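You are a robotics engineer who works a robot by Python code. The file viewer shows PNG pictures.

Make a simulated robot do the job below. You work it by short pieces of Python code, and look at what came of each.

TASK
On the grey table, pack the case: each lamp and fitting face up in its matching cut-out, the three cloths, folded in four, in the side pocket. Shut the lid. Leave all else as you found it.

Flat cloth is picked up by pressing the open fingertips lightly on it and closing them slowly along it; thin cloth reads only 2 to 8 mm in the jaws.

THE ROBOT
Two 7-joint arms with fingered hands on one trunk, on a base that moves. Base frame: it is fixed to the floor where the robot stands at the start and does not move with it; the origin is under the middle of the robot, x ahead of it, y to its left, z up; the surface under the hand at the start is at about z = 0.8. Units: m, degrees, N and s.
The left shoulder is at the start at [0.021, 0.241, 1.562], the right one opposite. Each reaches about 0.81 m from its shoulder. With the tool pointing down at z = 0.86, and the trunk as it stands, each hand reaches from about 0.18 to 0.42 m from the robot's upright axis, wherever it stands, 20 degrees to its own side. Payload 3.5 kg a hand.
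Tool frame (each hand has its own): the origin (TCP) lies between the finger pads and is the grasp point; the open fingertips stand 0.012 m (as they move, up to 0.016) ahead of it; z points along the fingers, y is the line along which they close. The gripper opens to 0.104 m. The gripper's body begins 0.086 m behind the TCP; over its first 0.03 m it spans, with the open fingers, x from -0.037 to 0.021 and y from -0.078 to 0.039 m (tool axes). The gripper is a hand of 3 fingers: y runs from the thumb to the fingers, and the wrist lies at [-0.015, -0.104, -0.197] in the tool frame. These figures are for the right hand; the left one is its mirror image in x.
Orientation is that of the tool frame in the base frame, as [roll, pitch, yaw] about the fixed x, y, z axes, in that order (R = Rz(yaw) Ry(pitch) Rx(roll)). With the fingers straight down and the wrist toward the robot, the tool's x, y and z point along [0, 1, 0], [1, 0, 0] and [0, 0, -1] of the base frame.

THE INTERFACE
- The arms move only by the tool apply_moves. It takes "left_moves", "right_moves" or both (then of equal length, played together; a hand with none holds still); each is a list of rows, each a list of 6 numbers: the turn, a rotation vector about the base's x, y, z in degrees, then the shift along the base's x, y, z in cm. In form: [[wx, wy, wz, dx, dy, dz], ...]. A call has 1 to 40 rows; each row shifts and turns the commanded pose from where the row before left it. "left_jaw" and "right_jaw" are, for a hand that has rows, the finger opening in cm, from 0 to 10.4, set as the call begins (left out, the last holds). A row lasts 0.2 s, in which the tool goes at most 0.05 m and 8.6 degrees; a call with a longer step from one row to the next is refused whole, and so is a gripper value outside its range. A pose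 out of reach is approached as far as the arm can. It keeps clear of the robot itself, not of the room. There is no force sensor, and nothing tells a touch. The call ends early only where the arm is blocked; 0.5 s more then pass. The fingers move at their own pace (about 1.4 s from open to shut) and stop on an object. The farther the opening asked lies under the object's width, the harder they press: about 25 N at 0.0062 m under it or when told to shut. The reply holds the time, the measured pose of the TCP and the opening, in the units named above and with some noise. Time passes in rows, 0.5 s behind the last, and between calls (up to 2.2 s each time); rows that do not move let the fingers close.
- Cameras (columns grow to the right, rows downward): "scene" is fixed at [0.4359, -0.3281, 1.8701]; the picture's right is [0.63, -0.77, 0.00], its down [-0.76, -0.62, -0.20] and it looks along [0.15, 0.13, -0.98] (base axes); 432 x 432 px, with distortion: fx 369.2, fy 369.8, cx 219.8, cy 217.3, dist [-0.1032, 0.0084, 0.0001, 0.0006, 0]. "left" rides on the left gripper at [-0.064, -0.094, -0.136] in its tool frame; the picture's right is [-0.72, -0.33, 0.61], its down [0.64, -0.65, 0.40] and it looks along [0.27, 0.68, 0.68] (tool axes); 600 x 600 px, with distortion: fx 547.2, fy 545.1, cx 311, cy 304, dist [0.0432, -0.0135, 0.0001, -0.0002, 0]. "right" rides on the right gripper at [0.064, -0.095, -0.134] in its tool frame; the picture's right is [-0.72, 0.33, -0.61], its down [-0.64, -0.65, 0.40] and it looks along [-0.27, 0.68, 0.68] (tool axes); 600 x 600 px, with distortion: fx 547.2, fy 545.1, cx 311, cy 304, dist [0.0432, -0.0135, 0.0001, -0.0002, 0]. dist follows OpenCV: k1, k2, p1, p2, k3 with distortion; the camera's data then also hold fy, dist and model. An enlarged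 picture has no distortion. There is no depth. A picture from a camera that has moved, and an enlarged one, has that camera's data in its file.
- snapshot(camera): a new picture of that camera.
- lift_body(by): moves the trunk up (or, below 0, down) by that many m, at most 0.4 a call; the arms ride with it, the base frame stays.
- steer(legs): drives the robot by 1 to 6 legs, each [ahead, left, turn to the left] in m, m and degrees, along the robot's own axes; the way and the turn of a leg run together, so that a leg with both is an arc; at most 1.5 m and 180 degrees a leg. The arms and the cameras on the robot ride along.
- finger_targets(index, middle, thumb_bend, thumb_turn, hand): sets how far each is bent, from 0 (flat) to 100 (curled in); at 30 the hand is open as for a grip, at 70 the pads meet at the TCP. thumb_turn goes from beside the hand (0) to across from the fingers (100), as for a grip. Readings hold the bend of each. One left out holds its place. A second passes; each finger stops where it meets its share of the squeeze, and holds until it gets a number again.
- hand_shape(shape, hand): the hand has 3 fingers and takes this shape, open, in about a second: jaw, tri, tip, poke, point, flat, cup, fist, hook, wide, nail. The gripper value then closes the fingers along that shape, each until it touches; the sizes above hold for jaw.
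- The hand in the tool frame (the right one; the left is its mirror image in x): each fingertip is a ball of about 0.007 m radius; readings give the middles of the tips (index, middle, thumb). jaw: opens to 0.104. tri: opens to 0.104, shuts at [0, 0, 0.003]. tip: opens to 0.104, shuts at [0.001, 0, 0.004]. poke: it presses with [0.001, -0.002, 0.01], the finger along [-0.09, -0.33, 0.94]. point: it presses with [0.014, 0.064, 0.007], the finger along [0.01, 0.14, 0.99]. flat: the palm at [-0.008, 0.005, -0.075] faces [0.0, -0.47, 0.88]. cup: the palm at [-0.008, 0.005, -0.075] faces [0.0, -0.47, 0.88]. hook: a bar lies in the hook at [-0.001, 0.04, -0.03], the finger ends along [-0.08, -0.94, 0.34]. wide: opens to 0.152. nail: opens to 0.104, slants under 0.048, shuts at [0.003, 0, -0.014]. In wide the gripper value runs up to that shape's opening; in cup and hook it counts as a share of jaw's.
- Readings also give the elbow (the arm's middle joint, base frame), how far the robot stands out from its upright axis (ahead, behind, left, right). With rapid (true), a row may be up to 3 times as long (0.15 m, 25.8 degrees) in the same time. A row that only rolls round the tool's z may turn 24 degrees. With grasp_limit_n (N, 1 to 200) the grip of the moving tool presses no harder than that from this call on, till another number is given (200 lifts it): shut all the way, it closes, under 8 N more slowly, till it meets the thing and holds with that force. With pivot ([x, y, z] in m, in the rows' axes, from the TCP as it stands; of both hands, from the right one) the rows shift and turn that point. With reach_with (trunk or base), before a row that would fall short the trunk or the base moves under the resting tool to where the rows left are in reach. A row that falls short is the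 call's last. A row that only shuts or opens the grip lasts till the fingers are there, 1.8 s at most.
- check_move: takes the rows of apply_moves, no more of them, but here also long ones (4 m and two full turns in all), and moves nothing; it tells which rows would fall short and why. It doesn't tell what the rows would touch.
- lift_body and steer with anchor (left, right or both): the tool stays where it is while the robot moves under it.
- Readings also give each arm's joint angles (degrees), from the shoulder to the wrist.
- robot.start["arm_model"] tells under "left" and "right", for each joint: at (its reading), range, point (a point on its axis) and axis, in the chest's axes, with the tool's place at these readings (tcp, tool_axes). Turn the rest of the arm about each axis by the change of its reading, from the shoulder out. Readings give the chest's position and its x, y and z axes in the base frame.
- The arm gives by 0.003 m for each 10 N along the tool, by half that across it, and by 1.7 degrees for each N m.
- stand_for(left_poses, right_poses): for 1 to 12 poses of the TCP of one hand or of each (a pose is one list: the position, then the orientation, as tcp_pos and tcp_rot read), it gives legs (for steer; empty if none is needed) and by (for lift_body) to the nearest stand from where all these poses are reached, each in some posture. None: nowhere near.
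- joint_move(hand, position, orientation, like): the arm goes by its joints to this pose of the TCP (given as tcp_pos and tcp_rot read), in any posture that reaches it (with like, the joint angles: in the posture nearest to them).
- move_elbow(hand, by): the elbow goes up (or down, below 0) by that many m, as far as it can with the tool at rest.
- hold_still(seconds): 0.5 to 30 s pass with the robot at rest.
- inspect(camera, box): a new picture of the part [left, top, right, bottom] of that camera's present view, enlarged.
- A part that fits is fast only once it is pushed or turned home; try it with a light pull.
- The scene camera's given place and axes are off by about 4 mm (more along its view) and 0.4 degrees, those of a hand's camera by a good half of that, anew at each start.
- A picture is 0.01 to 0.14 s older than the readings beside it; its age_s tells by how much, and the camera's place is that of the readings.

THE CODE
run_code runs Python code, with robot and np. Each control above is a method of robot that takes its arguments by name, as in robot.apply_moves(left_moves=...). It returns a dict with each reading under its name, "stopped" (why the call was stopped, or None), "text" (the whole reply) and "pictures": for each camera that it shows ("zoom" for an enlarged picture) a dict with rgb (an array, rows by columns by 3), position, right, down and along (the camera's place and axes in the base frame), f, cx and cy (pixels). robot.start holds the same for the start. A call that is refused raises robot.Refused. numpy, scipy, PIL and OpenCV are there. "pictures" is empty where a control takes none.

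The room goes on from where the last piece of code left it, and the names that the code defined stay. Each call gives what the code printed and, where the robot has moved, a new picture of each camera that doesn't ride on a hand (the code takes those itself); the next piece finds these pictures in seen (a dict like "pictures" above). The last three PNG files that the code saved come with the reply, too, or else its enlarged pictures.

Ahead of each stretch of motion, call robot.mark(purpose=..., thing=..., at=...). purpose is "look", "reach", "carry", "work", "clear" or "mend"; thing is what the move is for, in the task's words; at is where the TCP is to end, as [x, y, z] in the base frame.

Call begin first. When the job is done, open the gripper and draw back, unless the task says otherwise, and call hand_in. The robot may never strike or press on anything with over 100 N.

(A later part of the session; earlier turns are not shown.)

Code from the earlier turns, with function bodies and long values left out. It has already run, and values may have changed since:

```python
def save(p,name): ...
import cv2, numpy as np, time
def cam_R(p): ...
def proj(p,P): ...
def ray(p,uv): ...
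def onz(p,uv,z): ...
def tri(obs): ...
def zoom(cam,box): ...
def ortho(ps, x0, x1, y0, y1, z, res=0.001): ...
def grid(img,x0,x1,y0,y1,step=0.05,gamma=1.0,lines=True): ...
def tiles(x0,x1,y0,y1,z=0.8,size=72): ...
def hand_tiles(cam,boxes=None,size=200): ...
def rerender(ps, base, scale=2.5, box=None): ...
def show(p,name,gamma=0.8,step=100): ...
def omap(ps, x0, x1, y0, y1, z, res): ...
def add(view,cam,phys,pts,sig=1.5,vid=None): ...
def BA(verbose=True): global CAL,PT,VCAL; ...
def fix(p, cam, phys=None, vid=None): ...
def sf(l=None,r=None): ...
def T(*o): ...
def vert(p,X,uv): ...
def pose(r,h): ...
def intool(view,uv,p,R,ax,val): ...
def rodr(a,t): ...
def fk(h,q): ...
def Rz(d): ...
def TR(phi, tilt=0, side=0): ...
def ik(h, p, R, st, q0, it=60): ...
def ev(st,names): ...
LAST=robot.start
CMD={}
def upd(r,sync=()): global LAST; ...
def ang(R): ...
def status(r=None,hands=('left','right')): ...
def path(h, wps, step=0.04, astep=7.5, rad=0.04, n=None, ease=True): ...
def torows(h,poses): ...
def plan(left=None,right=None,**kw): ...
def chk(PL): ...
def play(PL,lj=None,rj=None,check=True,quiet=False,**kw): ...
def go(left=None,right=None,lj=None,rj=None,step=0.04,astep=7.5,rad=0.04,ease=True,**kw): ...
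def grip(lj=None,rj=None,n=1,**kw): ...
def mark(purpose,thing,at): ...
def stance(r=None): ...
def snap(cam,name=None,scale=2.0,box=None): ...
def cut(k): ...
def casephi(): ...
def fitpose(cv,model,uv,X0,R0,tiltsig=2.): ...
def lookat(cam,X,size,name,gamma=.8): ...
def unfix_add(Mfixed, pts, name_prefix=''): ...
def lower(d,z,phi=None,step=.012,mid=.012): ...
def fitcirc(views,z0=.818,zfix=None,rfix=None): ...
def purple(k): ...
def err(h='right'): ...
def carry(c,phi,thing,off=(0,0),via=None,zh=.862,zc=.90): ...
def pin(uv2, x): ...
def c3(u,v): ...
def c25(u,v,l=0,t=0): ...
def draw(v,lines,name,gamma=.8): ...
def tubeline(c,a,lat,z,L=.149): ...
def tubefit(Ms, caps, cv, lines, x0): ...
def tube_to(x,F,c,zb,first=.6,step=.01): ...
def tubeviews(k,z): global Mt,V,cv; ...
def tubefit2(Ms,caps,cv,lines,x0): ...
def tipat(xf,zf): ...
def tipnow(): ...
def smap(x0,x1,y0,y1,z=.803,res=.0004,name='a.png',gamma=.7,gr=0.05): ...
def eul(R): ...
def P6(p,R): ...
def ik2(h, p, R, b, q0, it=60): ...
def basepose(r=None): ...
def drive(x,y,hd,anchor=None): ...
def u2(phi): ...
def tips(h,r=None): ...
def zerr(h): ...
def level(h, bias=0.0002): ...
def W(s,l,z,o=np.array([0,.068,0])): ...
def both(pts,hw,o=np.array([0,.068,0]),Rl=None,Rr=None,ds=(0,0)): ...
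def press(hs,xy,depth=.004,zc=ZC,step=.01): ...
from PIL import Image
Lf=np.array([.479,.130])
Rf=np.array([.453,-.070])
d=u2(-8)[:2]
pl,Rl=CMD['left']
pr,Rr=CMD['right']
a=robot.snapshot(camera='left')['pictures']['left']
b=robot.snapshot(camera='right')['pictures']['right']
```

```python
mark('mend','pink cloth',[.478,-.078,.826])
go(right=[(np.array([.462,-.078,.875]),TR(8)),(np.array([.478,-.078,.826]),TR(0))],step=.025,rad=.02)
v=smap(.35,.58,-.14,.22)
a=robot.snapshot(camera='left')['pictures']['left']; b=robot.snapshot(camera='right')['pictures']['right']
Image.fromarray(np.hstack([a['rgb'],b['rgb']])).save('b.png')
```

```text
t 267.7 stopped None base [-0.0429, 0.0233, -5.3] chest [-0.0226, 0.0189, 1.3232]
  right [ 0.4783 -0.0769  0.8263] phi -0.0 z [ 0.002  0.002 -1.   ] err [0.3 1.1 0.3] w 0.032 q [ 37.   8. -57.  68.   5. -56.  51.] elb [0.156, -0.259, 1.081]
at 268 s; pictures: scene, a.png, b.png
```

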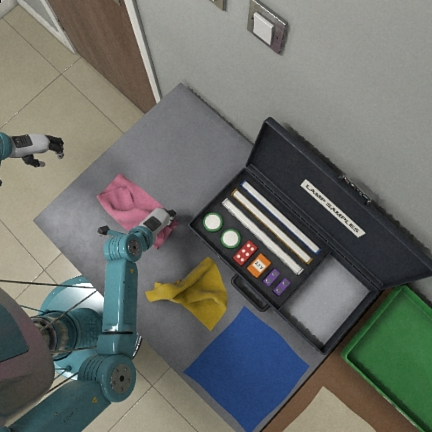

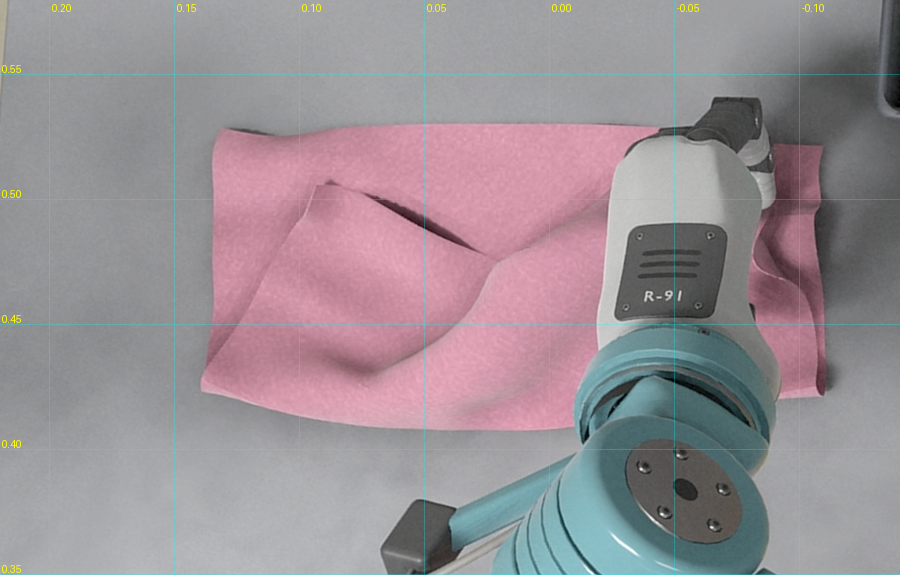

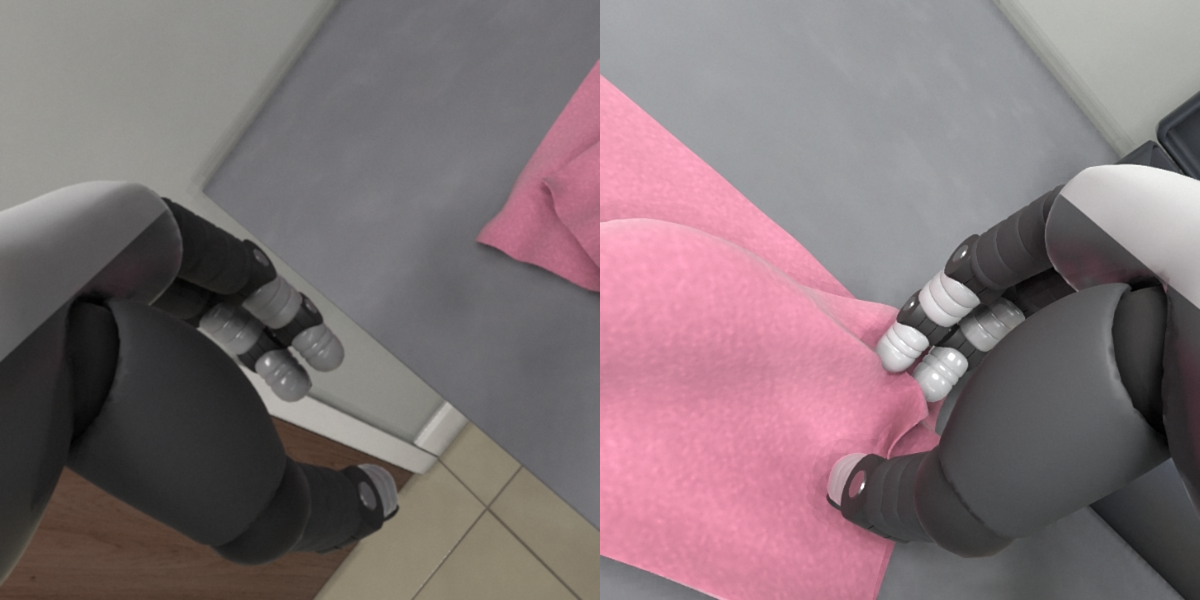

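```python
v=smap(.41,.55,0,.16,res=.0002,gr=.02)
z=lookat('left',np.array([.495,.09,.81]),130,'b.png')
z=lookat('right',np.array([.50,-.075,.82]),200,'c.png')
```

```text
at 268 s; pictures: a.png, b.png, c.png
```

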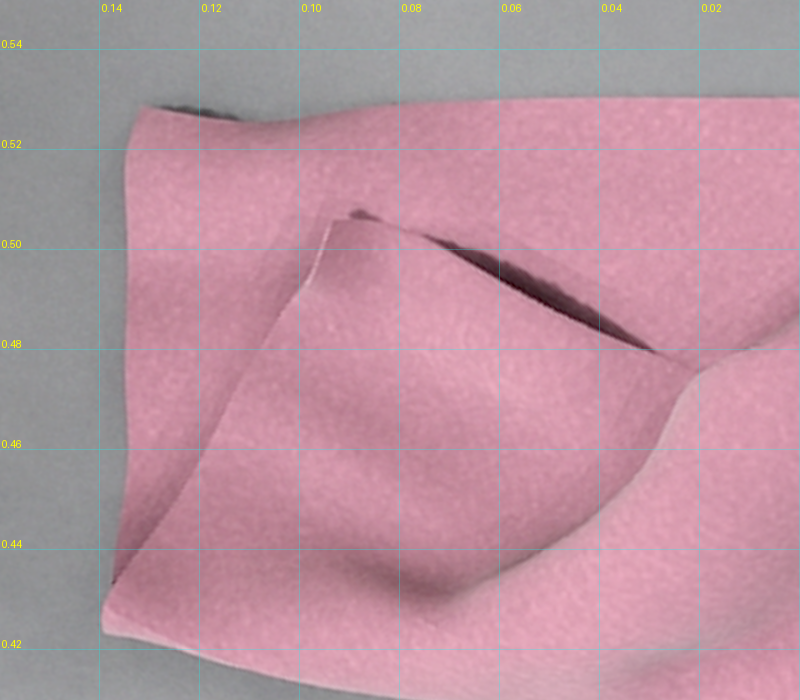

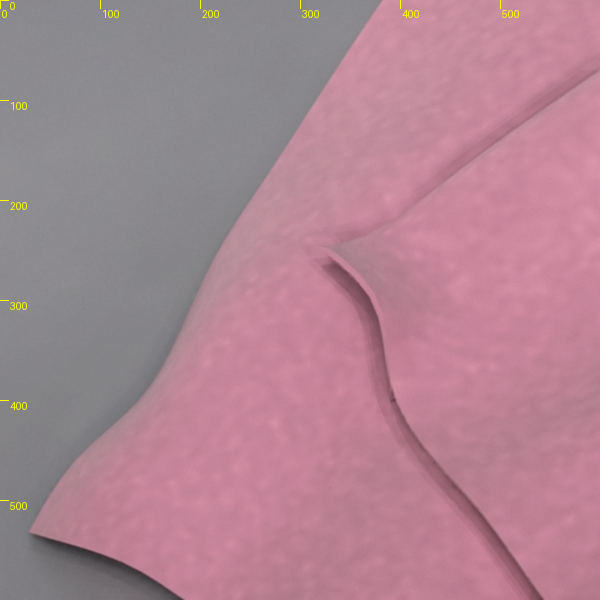

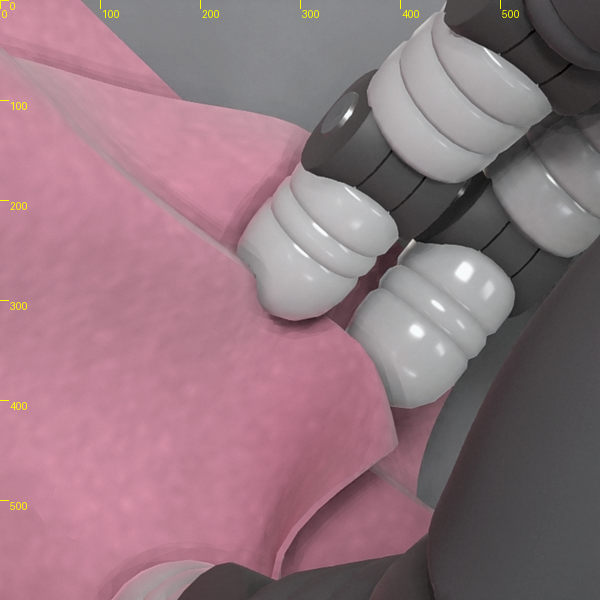

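```python
mark('mend','pink cloth',[.503,.113,.814])
go(left=[(np.array([.48,.095,.865]),TR(-35)),(np.array([.485,.081,.83]),None),(np.array([.485,.081,.8135]),None)],lj=0,step=.03,rad=.015)
print(tips('left'))
go(left=[(np.array([.503,.110,.8135]),None)],step=.01)
v=smap(.35,.58,-.14,.22)
a=robot.snapshot(camera='left')['pictures']['left']; b=robot.snapshot(camera='right')['pictures']['right']
Image.fromarray(np.hstack([a['rgb'],b['rgb']])).save('b.png')
```

```text
t 270.2 stopped None base [-0.0429, 0.0233, -5.3] chest [-0.0226, 0.019, 1.3233]
  left [0.486  0.08   0.8146] phi -35.1 z [-0.001 -0.004 -1.   ] err [ 1.  -1.   1.1] w 0.0 q [ 38.  21. -58.  69.  33. -41.  14.] elb [0.205, 0.326, 1.094]
[[0.4835 0.0736 0.8102]
 [0.4914 0.0852 0.8115]
 [0.4826 0.0823 0.8134]]
t 271.5 stopped None base [-0.0429, 0.0233, -5.3] chest [-0.0226, 0.019, 1.3233]
  left [0.5043 0.1092 0.8146] phi -35.1 z [-0.001 -0.004 -1.   ] err [ 1.3 -0.8  1.1] w 0.0 q [ 40.  23. -58.  66.  40. -38.   7.] elb [0.212, 0.336, 1.103]
at 272 s; pictures: scene, a.png, b.png
```

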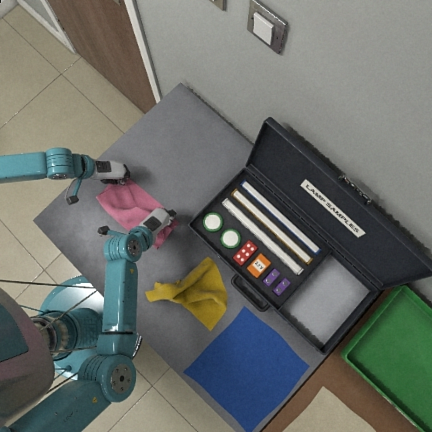

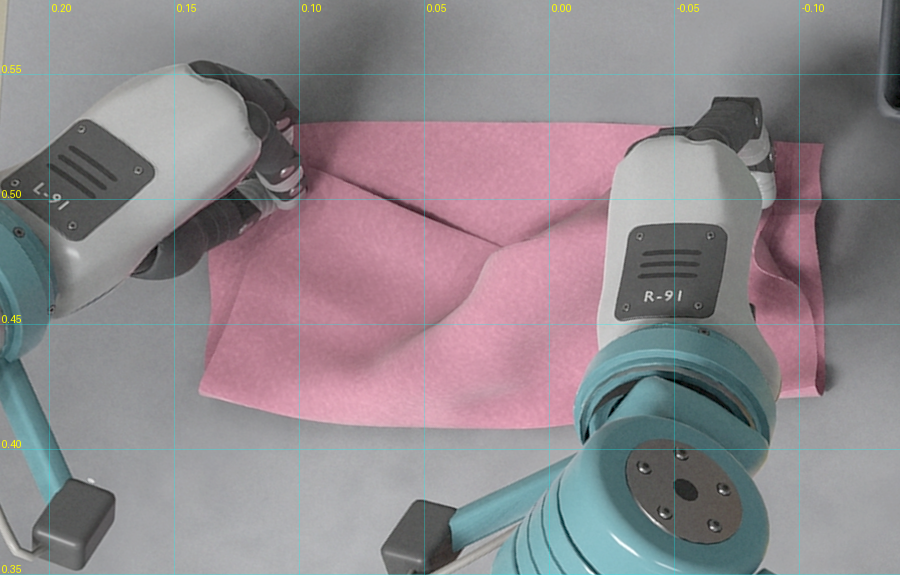

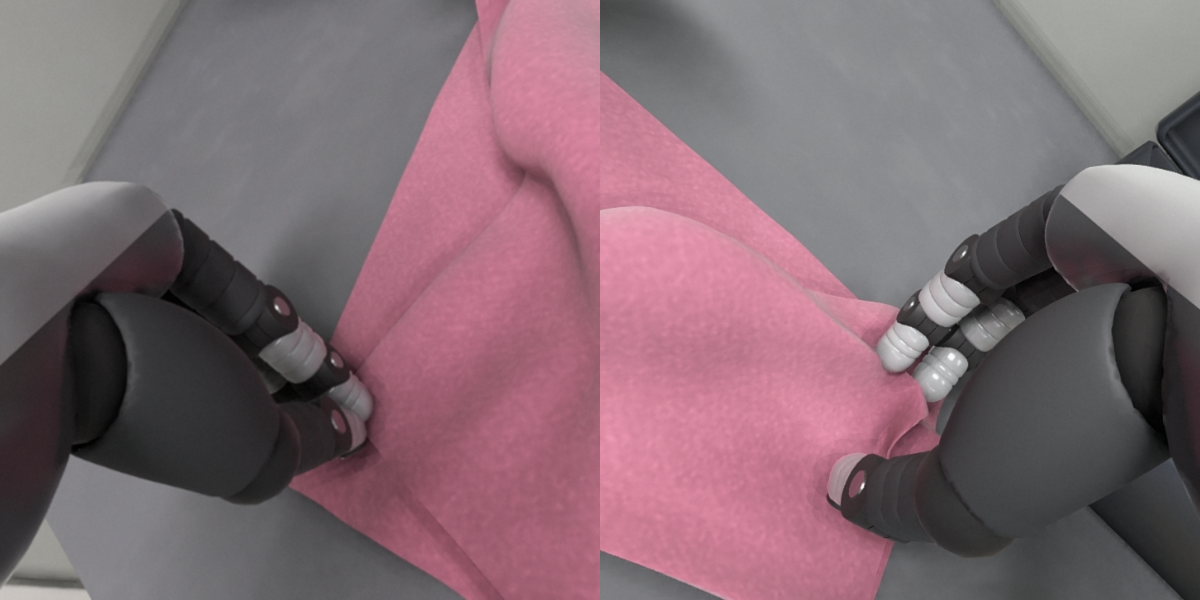

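```python
go(left=[(np.array([.503,.110,.811]),None)],step=.01,quiet=True)
go(left=[(np.array([.506,.124,.811]),None)],right=[(np.array([.481,-.100,.826]),None)],step=.008)
v=smap(.35,.58,-.14,.22)
a=robot.snapshot(camera='left')['pictures']['left']; b=robot.snapshot(camera='right')['pictures']['right']
Image.fromarray(np.hstack([a['rgb'],b['rgb']])).save('b.png')
```

```text
t 273.1 stopped None base [-0.0429, 0.0233, -5.3] chest [-0.0229, 0.0188, 1.3233]
  left [0.5066 0.122  0.8127] phi -35.1 z [-0.    -0.006 -1.   ] err [ 0.6 -2.   1.7] w 0.0 q [ 40.  24. -58.  65.  43. -37.   5.] elb [0.211, 0.342, 1.104]
  right [ 0.481  -0.0993  0.827 ] phi 0.1 z [ 0.003  0.003 -1.   ] err [0.  0.7 1. ] w 0.032 q [ 37.  11. -56.  69.   7. -55.  49.] elb [0.153, -0.274, 1.082]
at 273 s; pictures: scene, a.png, b.png
```

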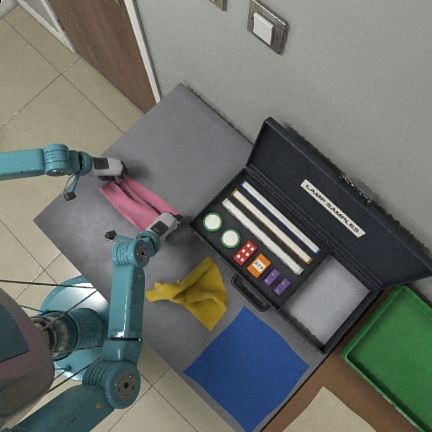

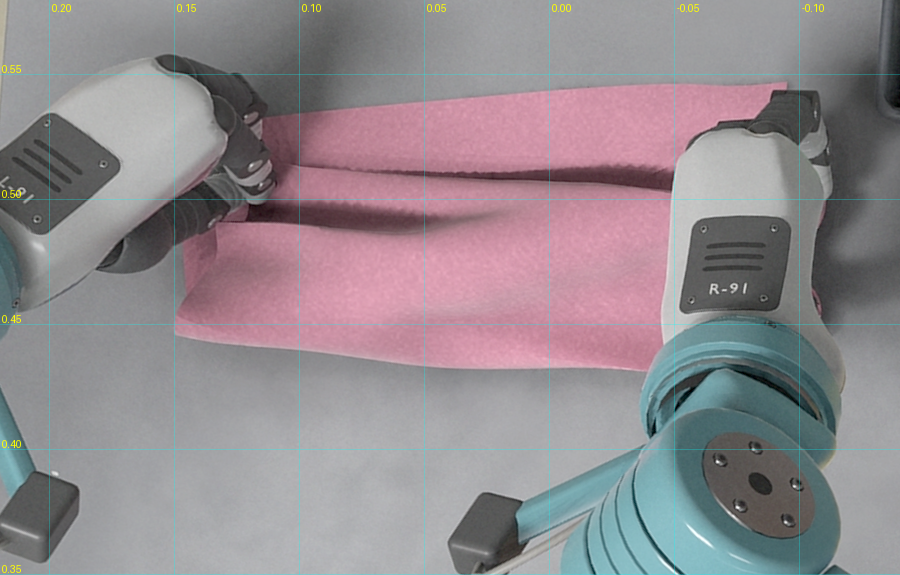

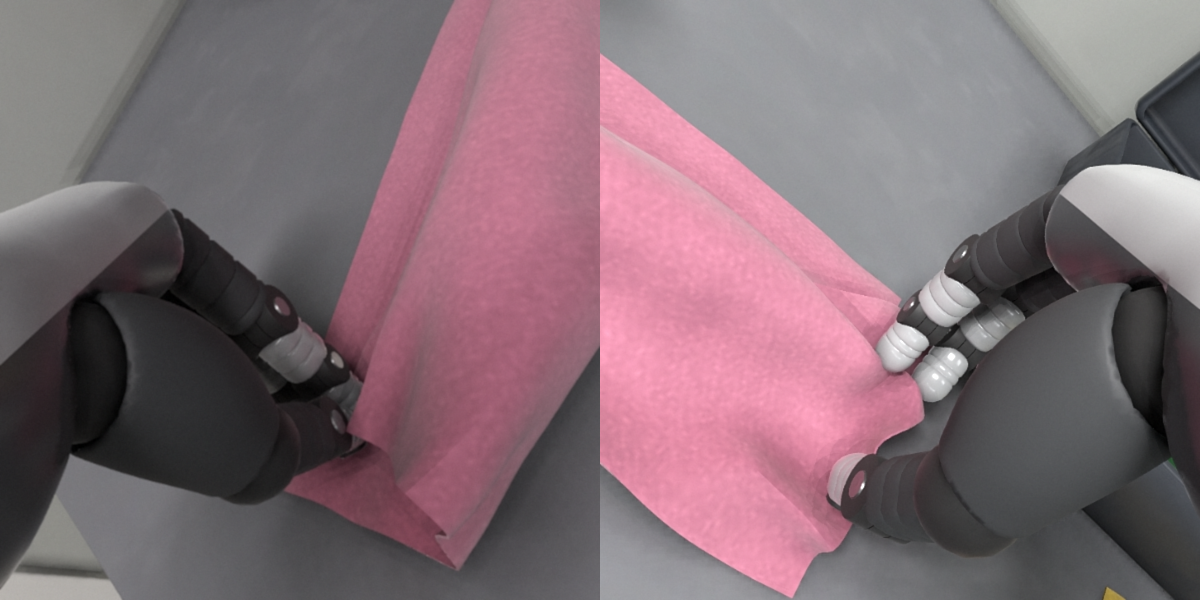

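```python
go(left=[(np.array([.519,.121,.8118]),None)],right=[(np.array([.513,-.088,.824]),None)],step=.008)
v=smap(.38,.61,-.14,.22)
a=robot.snapshot(camera='left')['pictures']['left']; b=robot.snapshot(camera='right')['pictures']['right']
Image.fromarray(np.hstack([a['rgb'],b['rgb']])).save('b.png')
```

```text
t 275.0 stopped None base [-0.0429, 0.0233, -5.3] chest [-0.0227, 0.0189, 1.3232]
  left [0.52   0.1203 0.8131] phi -35.1 z [-0.002 -0.003 -1.   ] err [ 1.  -0.7  1.3] w 0.0 q [ 42.  22. -58.  60.  46. -36.   2.] elb [0.22, 0.331, 1.109]
  right [ 0.513 -0.088  0.825] phi 0.1 z [ 0.002  0.002 -1.   ] err [0. 0. 1.] w 0.032 q [ 42.   5. -56.  56.   8. -50.  46.] elb [0.178, -0.244, 1.097]
at 275 s; pictures: scene, a.png, b.png
```

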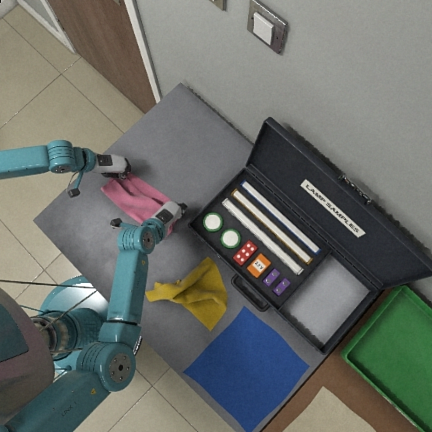

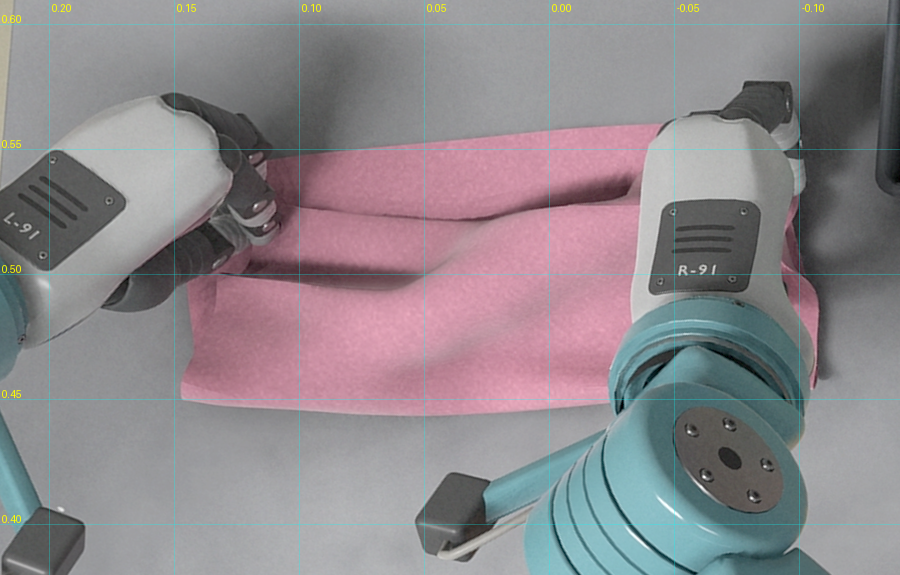

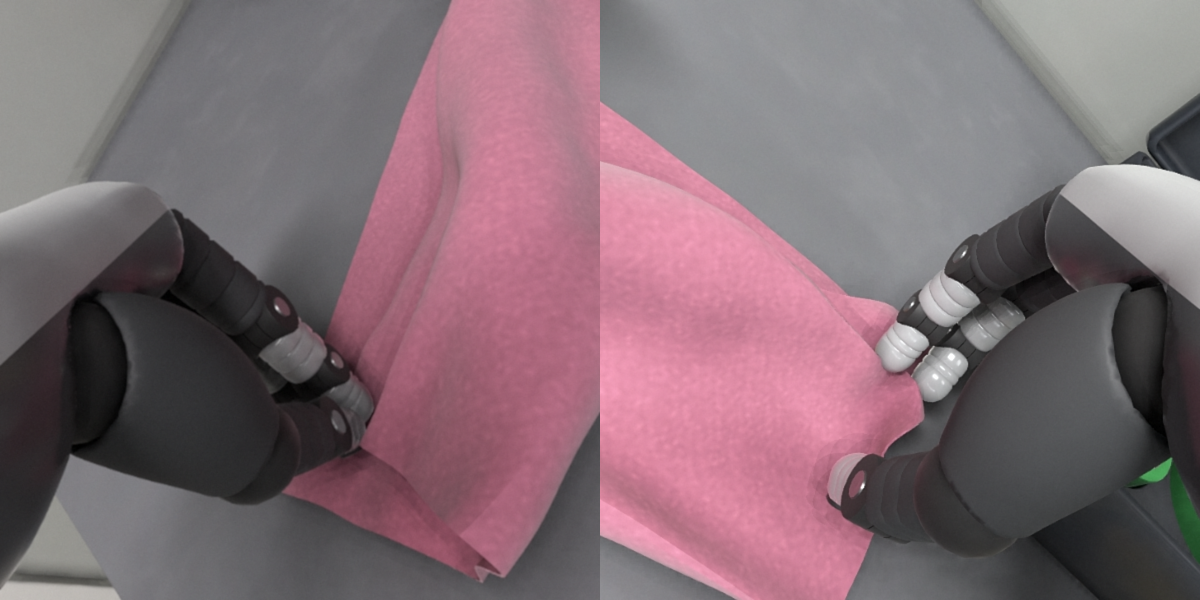

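```python
print({k:v for k,v in LAST.items() if 'bend' in k or 'finger' in k})
mark('clear','pink cloth',[.513,-.088,.86])
r=upd(robot.finger_targets(index=32,hand='right')); print(tips('right'))
b=robot.snapshot(camera='right')['pictures']['right']
go(left=[(np.array([.519,.125,.84]),None),(np.array([.46,.25,.93]),TR(-25))],right=[(np.array([.515,-.088,.835]),None),(np.array([.515,-.088,.865]),None)],step=.03,rad=.015)
v=smap(.38,.61,-.14,.22)
a=robot.snapshot(camera='right')['pictures']['right']
Image.fromarray(np.hstack([b['rgb'],a['rgb']])).save('b.png')
```

```text
{'left_bend': [71.0, 72.0, 73.0, 100.0], 'left_fingertips': [[-0.0067, 0.0016, 0.0044], [0.0082, 0.0014, 0.0039], [-0.0001, -0.0041, 0.0012]], 'right_bend': [58.0, 58.0, 58.0, 100.0], 'right_fingertips': [[0.0067, 0.0227, 0.0042], [-0.0113, 0.0233, 0.0045], [0.0005, -0.0248, 0.0036]]}
[[ 0.5641 -0.0818  0.8202]
 [ 0.5363 -0.0993  0.8205]
 [ 0.4882 -0.0875  0.8214]]
t 278.6 stopped None base [-0.0429, 0.0233, -5.3] chest [-0.0227, 0.0191, 1.3226]
  left [0.4603 0.2499 0.9308] phi -25.1 z [-0.001 -0.003 -1.   ] err [ 0.3 -0.1  0.8] w 0.0 q [ 34.  54. -49. 103.  44. -51.  23.] elb [0.153, 0.478, 1.165]
  right [ 0.5149 -0.0876  0.8664] phi 0.1 z [ 0.003  0.002 -1.   ] err [-0.1  0.4  1.4] w 0.0637 q [ 43.   8. -54.  66.  10. -59.  45.] elb [0.18, -0.258, 1.101]
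at 279 s; pictures: scene, a.png, b.png
```

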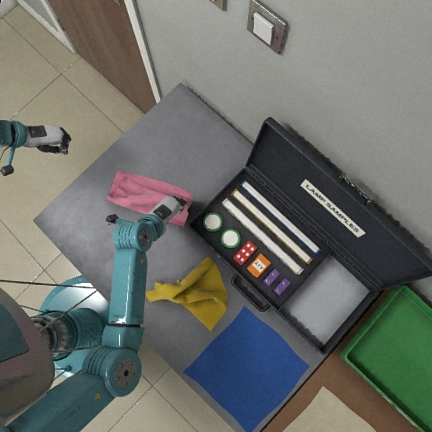

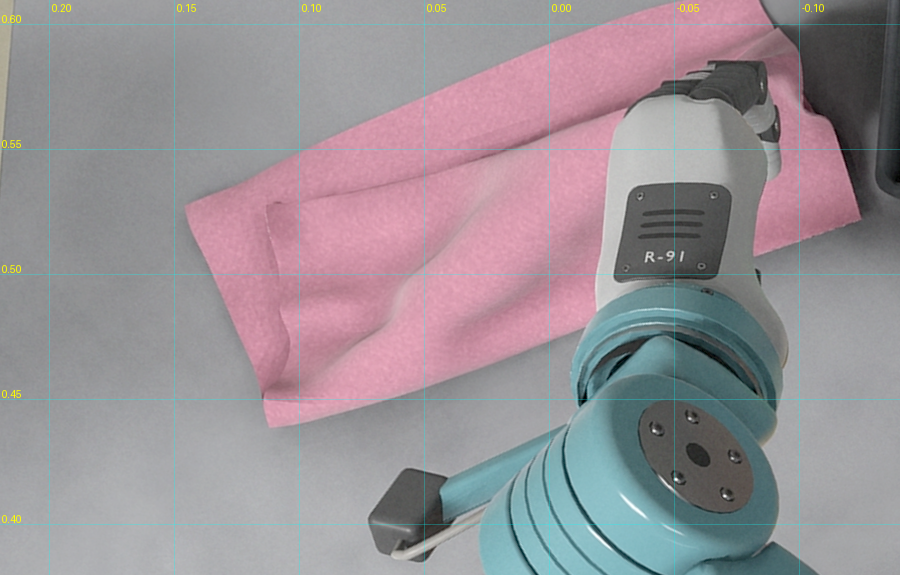

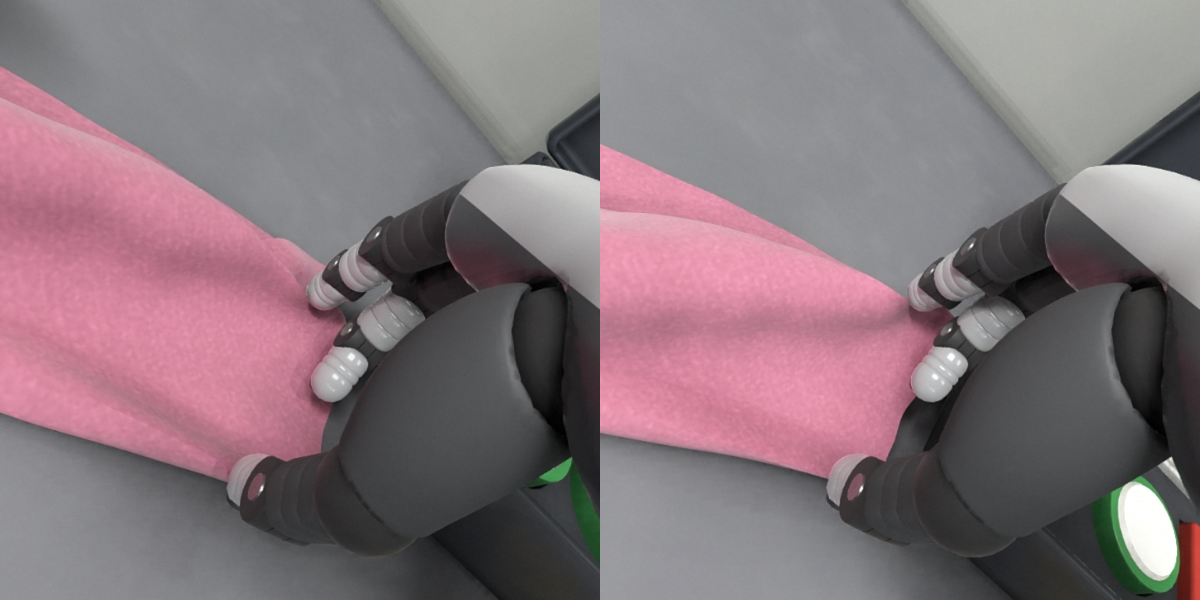

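```python
tp=tips('right'); print(tp)
z=lookat('right',tp[0],130,'a.png')
z=lookat('scene',tp[0],60,'b.png')
a=robot.snapshot(camera='left')['pictures']['left']; Image.fromarray(a['rgb']).save('c.png')
```

```text
[[ 0.5695 -0.0815  0.8627]
 [ 0.5382 -0.0989  0.862 ]
 [ 0.4901 -0.0871  0.8627]]
at 279 s; pictures: a.png, b.png, c.png
```

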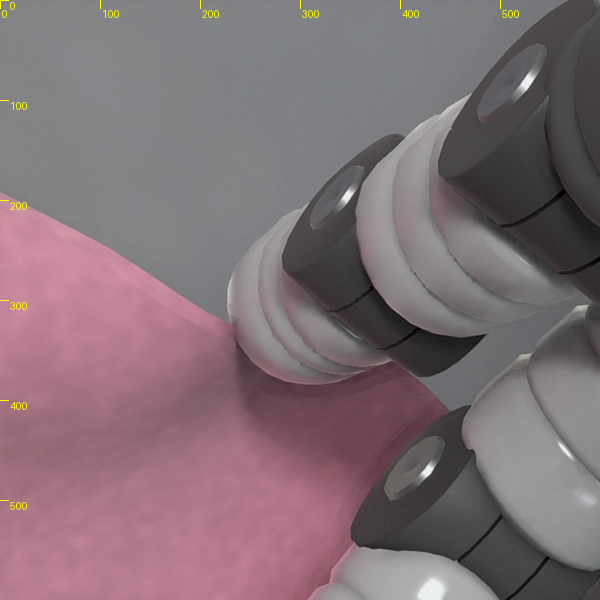

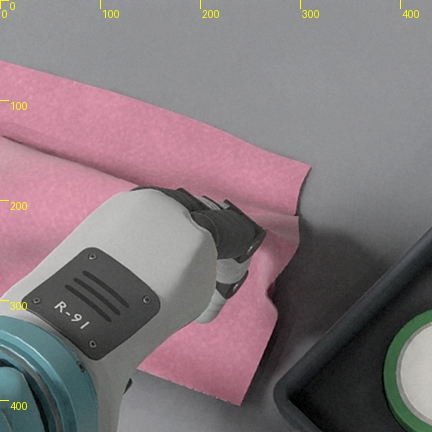

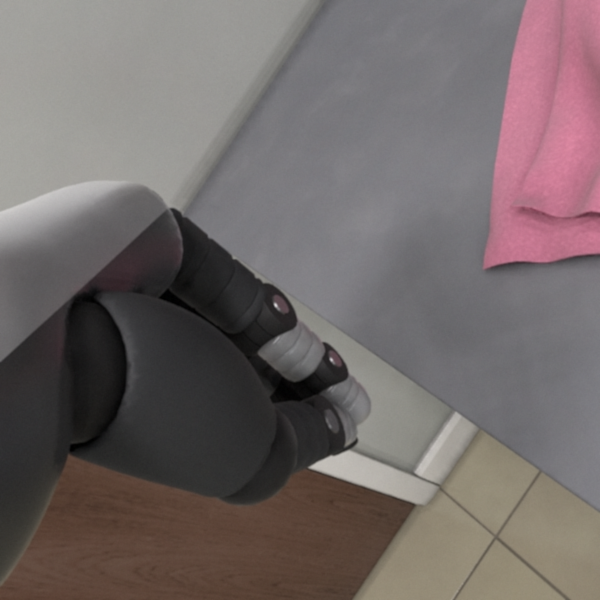

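```python
mark('mend','pink cloth',[.497,.086,.8125])
go(left=[(np.array([.492,.11,.87]),TR(-6,1)),(np.array([.497,.086,.836]),None)],lj=3.0,step=.035,rad=.02)
print(tips('left'))
a=robot.snapshot(camera='left')['pictures']['left']
af=fix(a,'left')
from PIL import ImageDraw
def marked(view,pts,name,sc=1):
    im=Image.fromarray(view['rgb']); dr=ImageDraw.Draw(im)
    for X in pts:
        u=np.ravel(proj(view,np.array(X))); dr.ellipse([u[0]-4,u[1]-4,u[0]+4,u[1]+4],outline=(0,255,0))
    im.save(name); return im
marked(af,[[*t[:2],.806] for t in tips('left')],'b.png')
v=smap(.41,.63,-.14,.18)
```

```text
t 280.7 stopped None base [-0.0429, 0.0233, -5.3] chest [-0.0225, 0.0188, 1.3223]
  left [0.4978 0.0848 0.8365] phi -6.2 z [ 0.017 -0.002 -1.   ] err [ 0.8 -1.2  0.5] w 0.0285 q [ 36.  17. -54.  75.   6. -58.  52.] elb [0.196, 0.305, 1.081]
[[0.5192 0.0766 0.8331]
 [0.5207 0.0929 0.8329]
 [0.4749 0.0864 0.8331]]
at 281 s; pictures: scene, b.png, a.png
```

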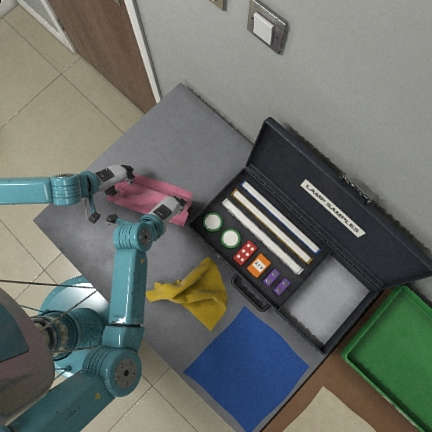

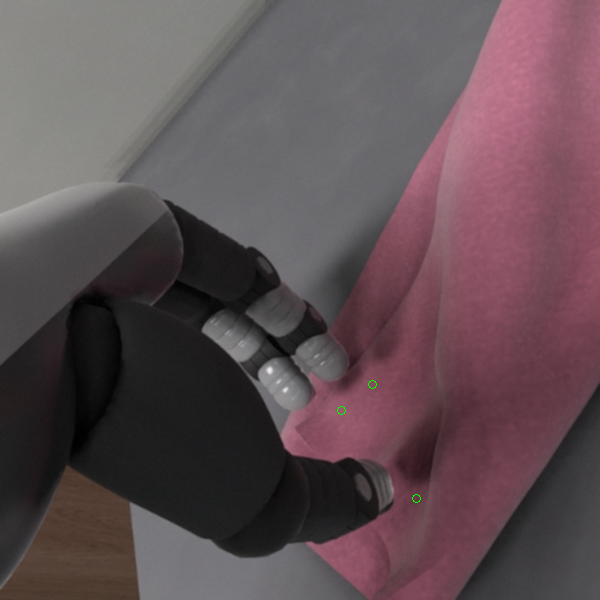

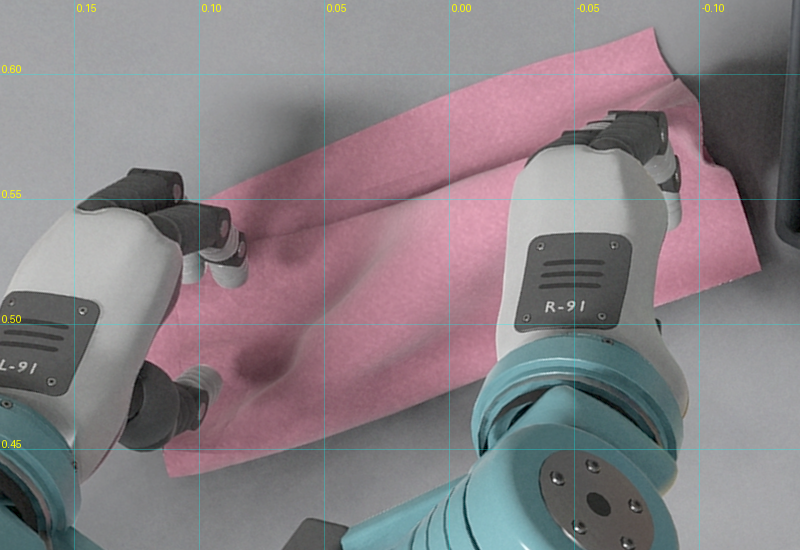

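```python
press(['left'],dict(left=(.500,.088)),depth=.003)
grip(lj=0,n=4,grasp_limit_n=10)
p,R=CMD['left']
go(left=[(p+[0,0,.04],None)],step=.012)
a=robot.snapshot(camera='left')['pictures']['left']; b=robot.snapshot(camera='right')['pictures']['right']
Image.fromarray(np.hstack([a['rgb'],b['rgb']])).save('b.png')
v=smap(.41,.63,-.14,.18)
```

```text
left level by 0.0
t 281.9 stopped None base [-0.0429, 0.0233, -5.3] chest [-0.0233, 0.0189, 1.3225]
  left [0.5008 0.0874 0.8133] phi -6.3 z [ 0.019 -0.004 -1.   ] err [ 1.4 -1.4  4.5] w 0.0291 q [ 35.  15. -54.  69.   5. -53.  52.] elb [0.195, 0.297, 1.078]
left [[0.5222 0.0792 0.8099]
 [0.5237 0.0954 0.8097]
 [0.4775 0.0909 0.8101]]
t 283.4 stopped None base [-0.0429, 0.0233, -5.3] chest [-0.023, 0.0189, 1.3223]
  left [0.5018 0.0872 0.8138] phi -6.3 z [ 0.022 -0.004 -1.   ] err [ 2.4 -1.6  5. ] w 0.0 q [ 35.  15. -54.  69.   5. -53.  52.] elb [0.195, 0.297, 1.078]
t 285.0 stopped None base [-0.0429, 0.0233, -5.3] chest [-0.0224, 0.019, 1.3223]
  left [0.5001 0.0887 0.8497] phi -6.2 z [ 0.019 -0.002 -1.   ] err [ 0.7 -0.1  0.9] w 0.0 q [ 36.  18. -53.  78.   7. -60.  50.] elb [0.197, 0.31, 1.082]
at 285 s; pictures: scene, b.png, a.png
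```

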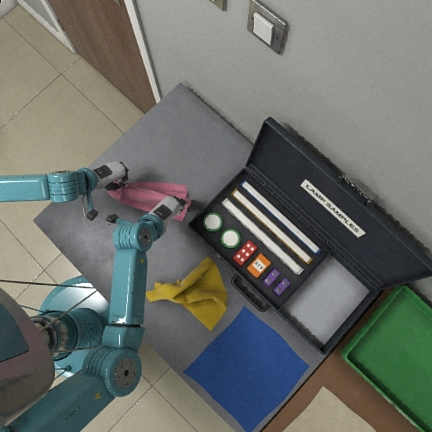

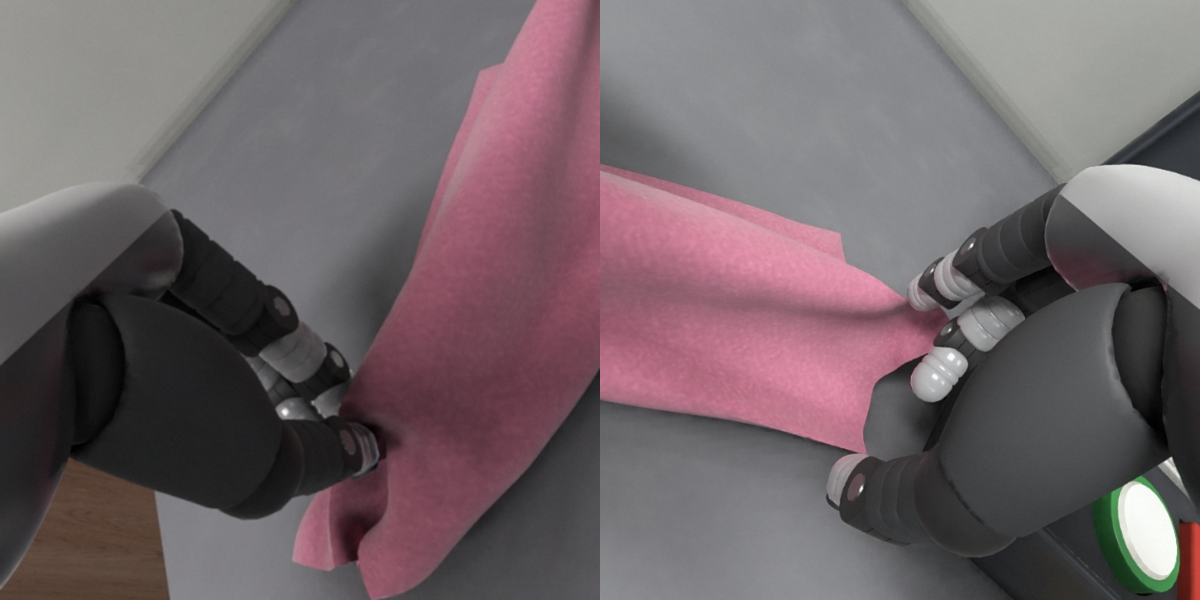

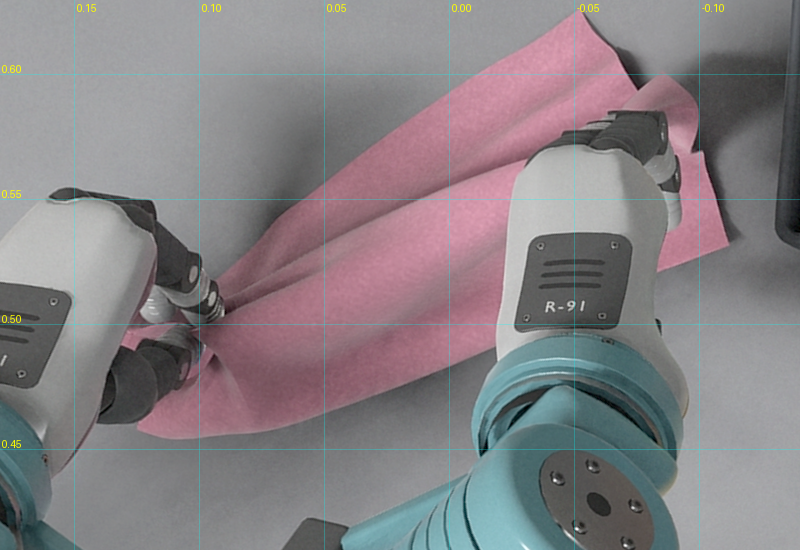

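```python
go(left=[(np.array([.495,.085,.93]),None)],right=[(np.array([.50,-.088,.875]),None)],step=.025)
a=robot.snapshot(camera='left')['pictures']['left']; b=robot.snapshot(camera='right')['pictures']['right']
Image.fromarray(np.hstack([a['rgb'],b['rgb']])).save('b.png')
v=smap(.41,.65,-.14,.20)
```

```text
t 286.5 stopped None base [-0.0429, 0.0233, -5.3] chest [-0.0226, 0.0189, 1.3226]
  left [0.4959 0.0846 0.9309] phi -6.2 z [ 0.019 -0.002 -1.   ] err [ 0.9 -0.4  0.9] w 0.0 q [ 39.  21. -51.  92.  12. -74.  49.] elb [0.212, 0.326, 1.099]
  right [ 0.5004 -0.0877  0.8756] phi 0.1 z [ 0.002  0.002 -1.   ] err [0.4 0.3 0.6] w 0.0637 q [ 41.  10. -54.  72.  10. -62.  46.] elb [0.171, -0.269, 1.095]
at 287 s; pictures: scene, b.png, a.png
```

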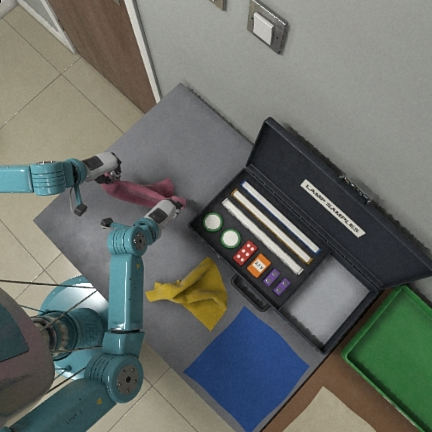

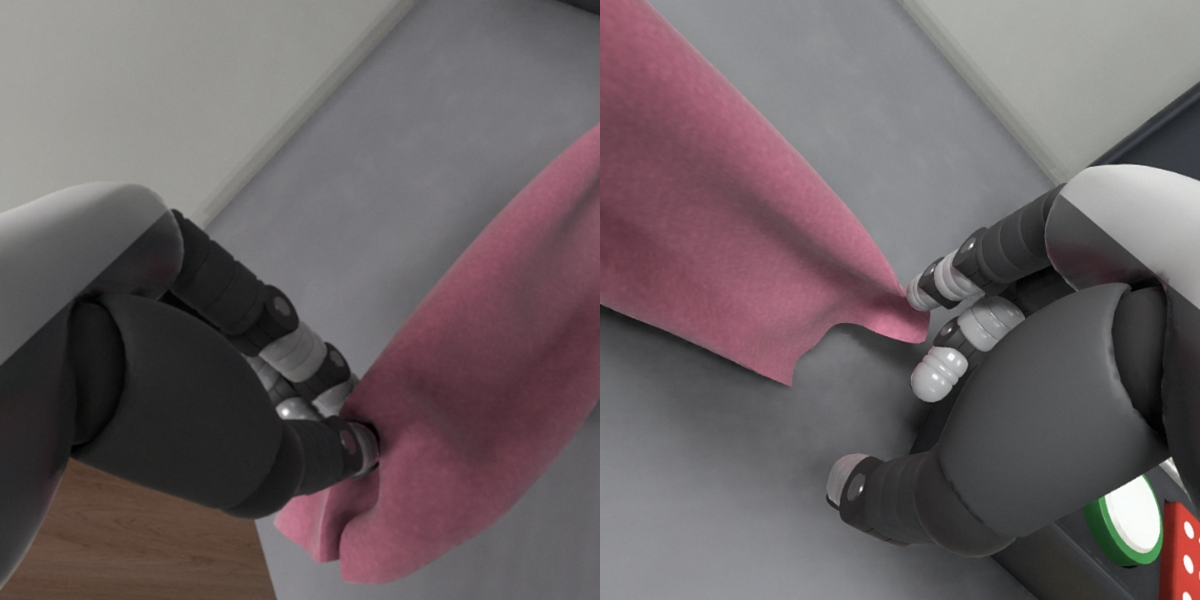

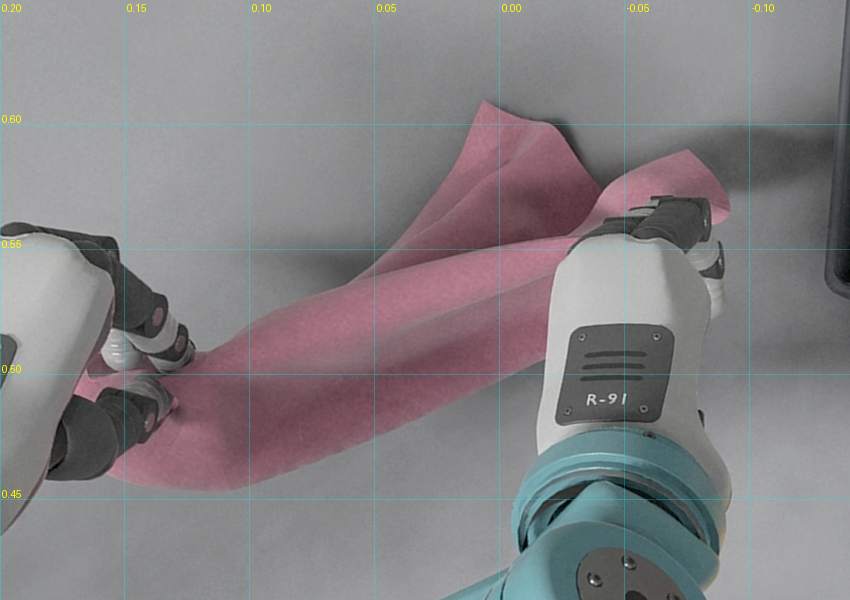

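```python
mark('mend','pink cloth',[.49,-.07,1.14])
go(left=[(np.array([.51,.045,.985]),None)],right=[(np.array([.49,-.09,1.0]),None),(np.array([.48,-.09,1.14]),None)],step=.03,quiet=True)
Rh=np.array([[0,0,-1.],[1,0,0],[0,-1,0]]).T
p,R=CMD['left']
grip(lj=5,n=2,quiet=True)
go(left=[(np.array([.50,.15,1.0]),TR(-10,0,-25))],step=.03)
print(CMD['left'][1].round(2))
a=robot.snapshot(camera='left')['pictures']['left']; b=robot.snapshot(camera='right')['pictures']['right']
Image.fromarray(np.hstack([a['rgb'],b['rgb']])).save('b.png')
z=lookat('scene',np.array([.53,-.05,1.0]),150,'a.png')
```

```text
t 292.8 stopped None base [-0.0429, 0.0232, -5.3] chest [-0.0225, 0.0189, 1.3223]
  left [0.5013 0.1495 1.0006] phi -10.1 z [-0.075 -0.419 -0.905] err [ 1.3 -0.5  0.6] w 0.0502 q [ 34.  36. -31.  98.  49. -62.  35.] elb [0.183, 0.409, 1.117]
[[ 0.16  0.98 -0.07]
 [ 0.89 -0.17 -0.42]
 [-0.42 -0.   -0.91]]
at 294 s; pictures: scene, b.png, a.png
```

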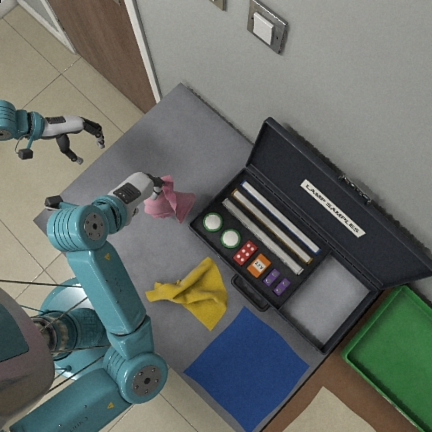

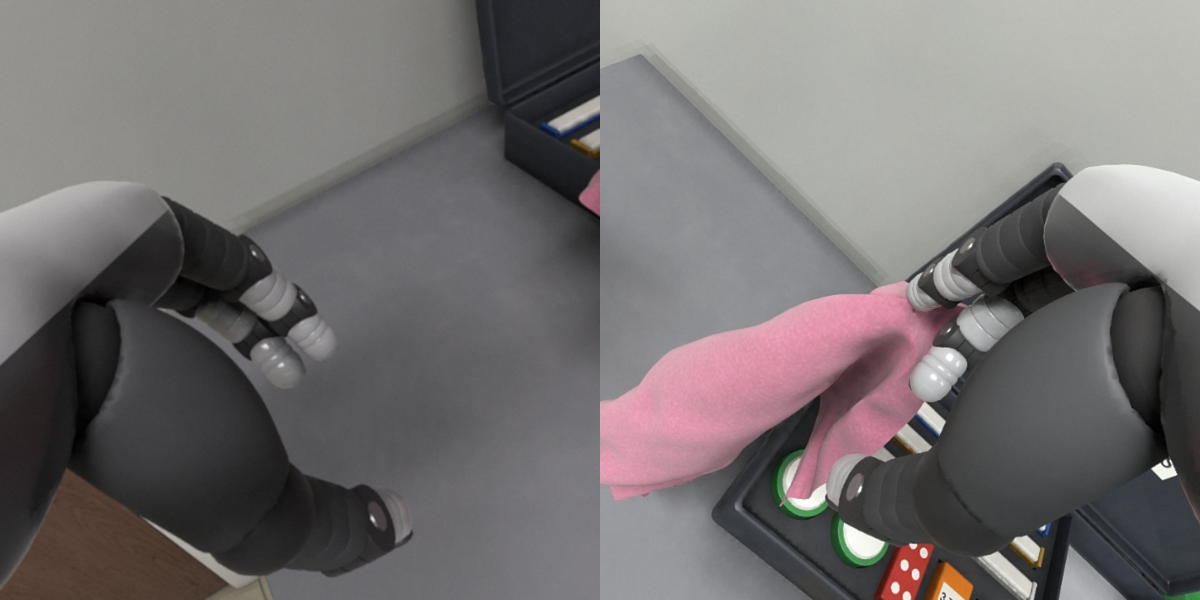

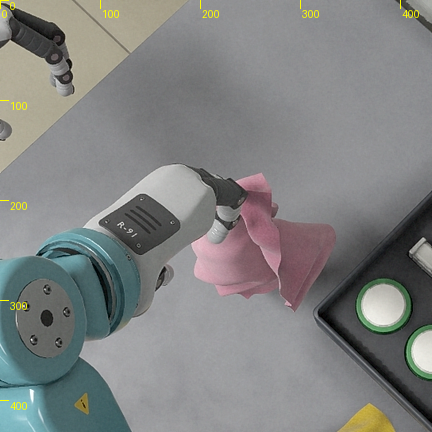

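```python
Rh=TR(-5,0,-75)
PL=plan(left=[(np.array([.50,.04,.915]),Rh)],step=.03,astep=7.5)
print(chk(PL))
mark('mend','pink cloth',[.50,.04,.915])
play(PL,lj=6)
VA=snap('left','a.png',1.5)
VB=robot.snapshot(camera='right')['pictures']['right']; Image.fromarray(VB['rgb']).save('b.png')
```

```text
every row is in reach
left fingertips at the last pose, as now bent (base frame): [[0.532, 0.031, 0.92], [0.533, 0.036, 0.904], [0.468, 0.039, 0.915]]
t 299.4 stopped None base [-0.0429, 0.0233, -5.3] chest [-0.0225, 0.0188, 1.3223]
  left [0.5011 0.0388 0.9159] phi -4.9 z [-0.082 -0.963 -0.257] err [ 1.1 -1.2  0.9] w 0.0592 q [ 24.  10. -15.  55. 104. -44. -20.] elb [0.157, 0.287, 1.053]
at 299 s; pictures: scene, a.png, b.png
```

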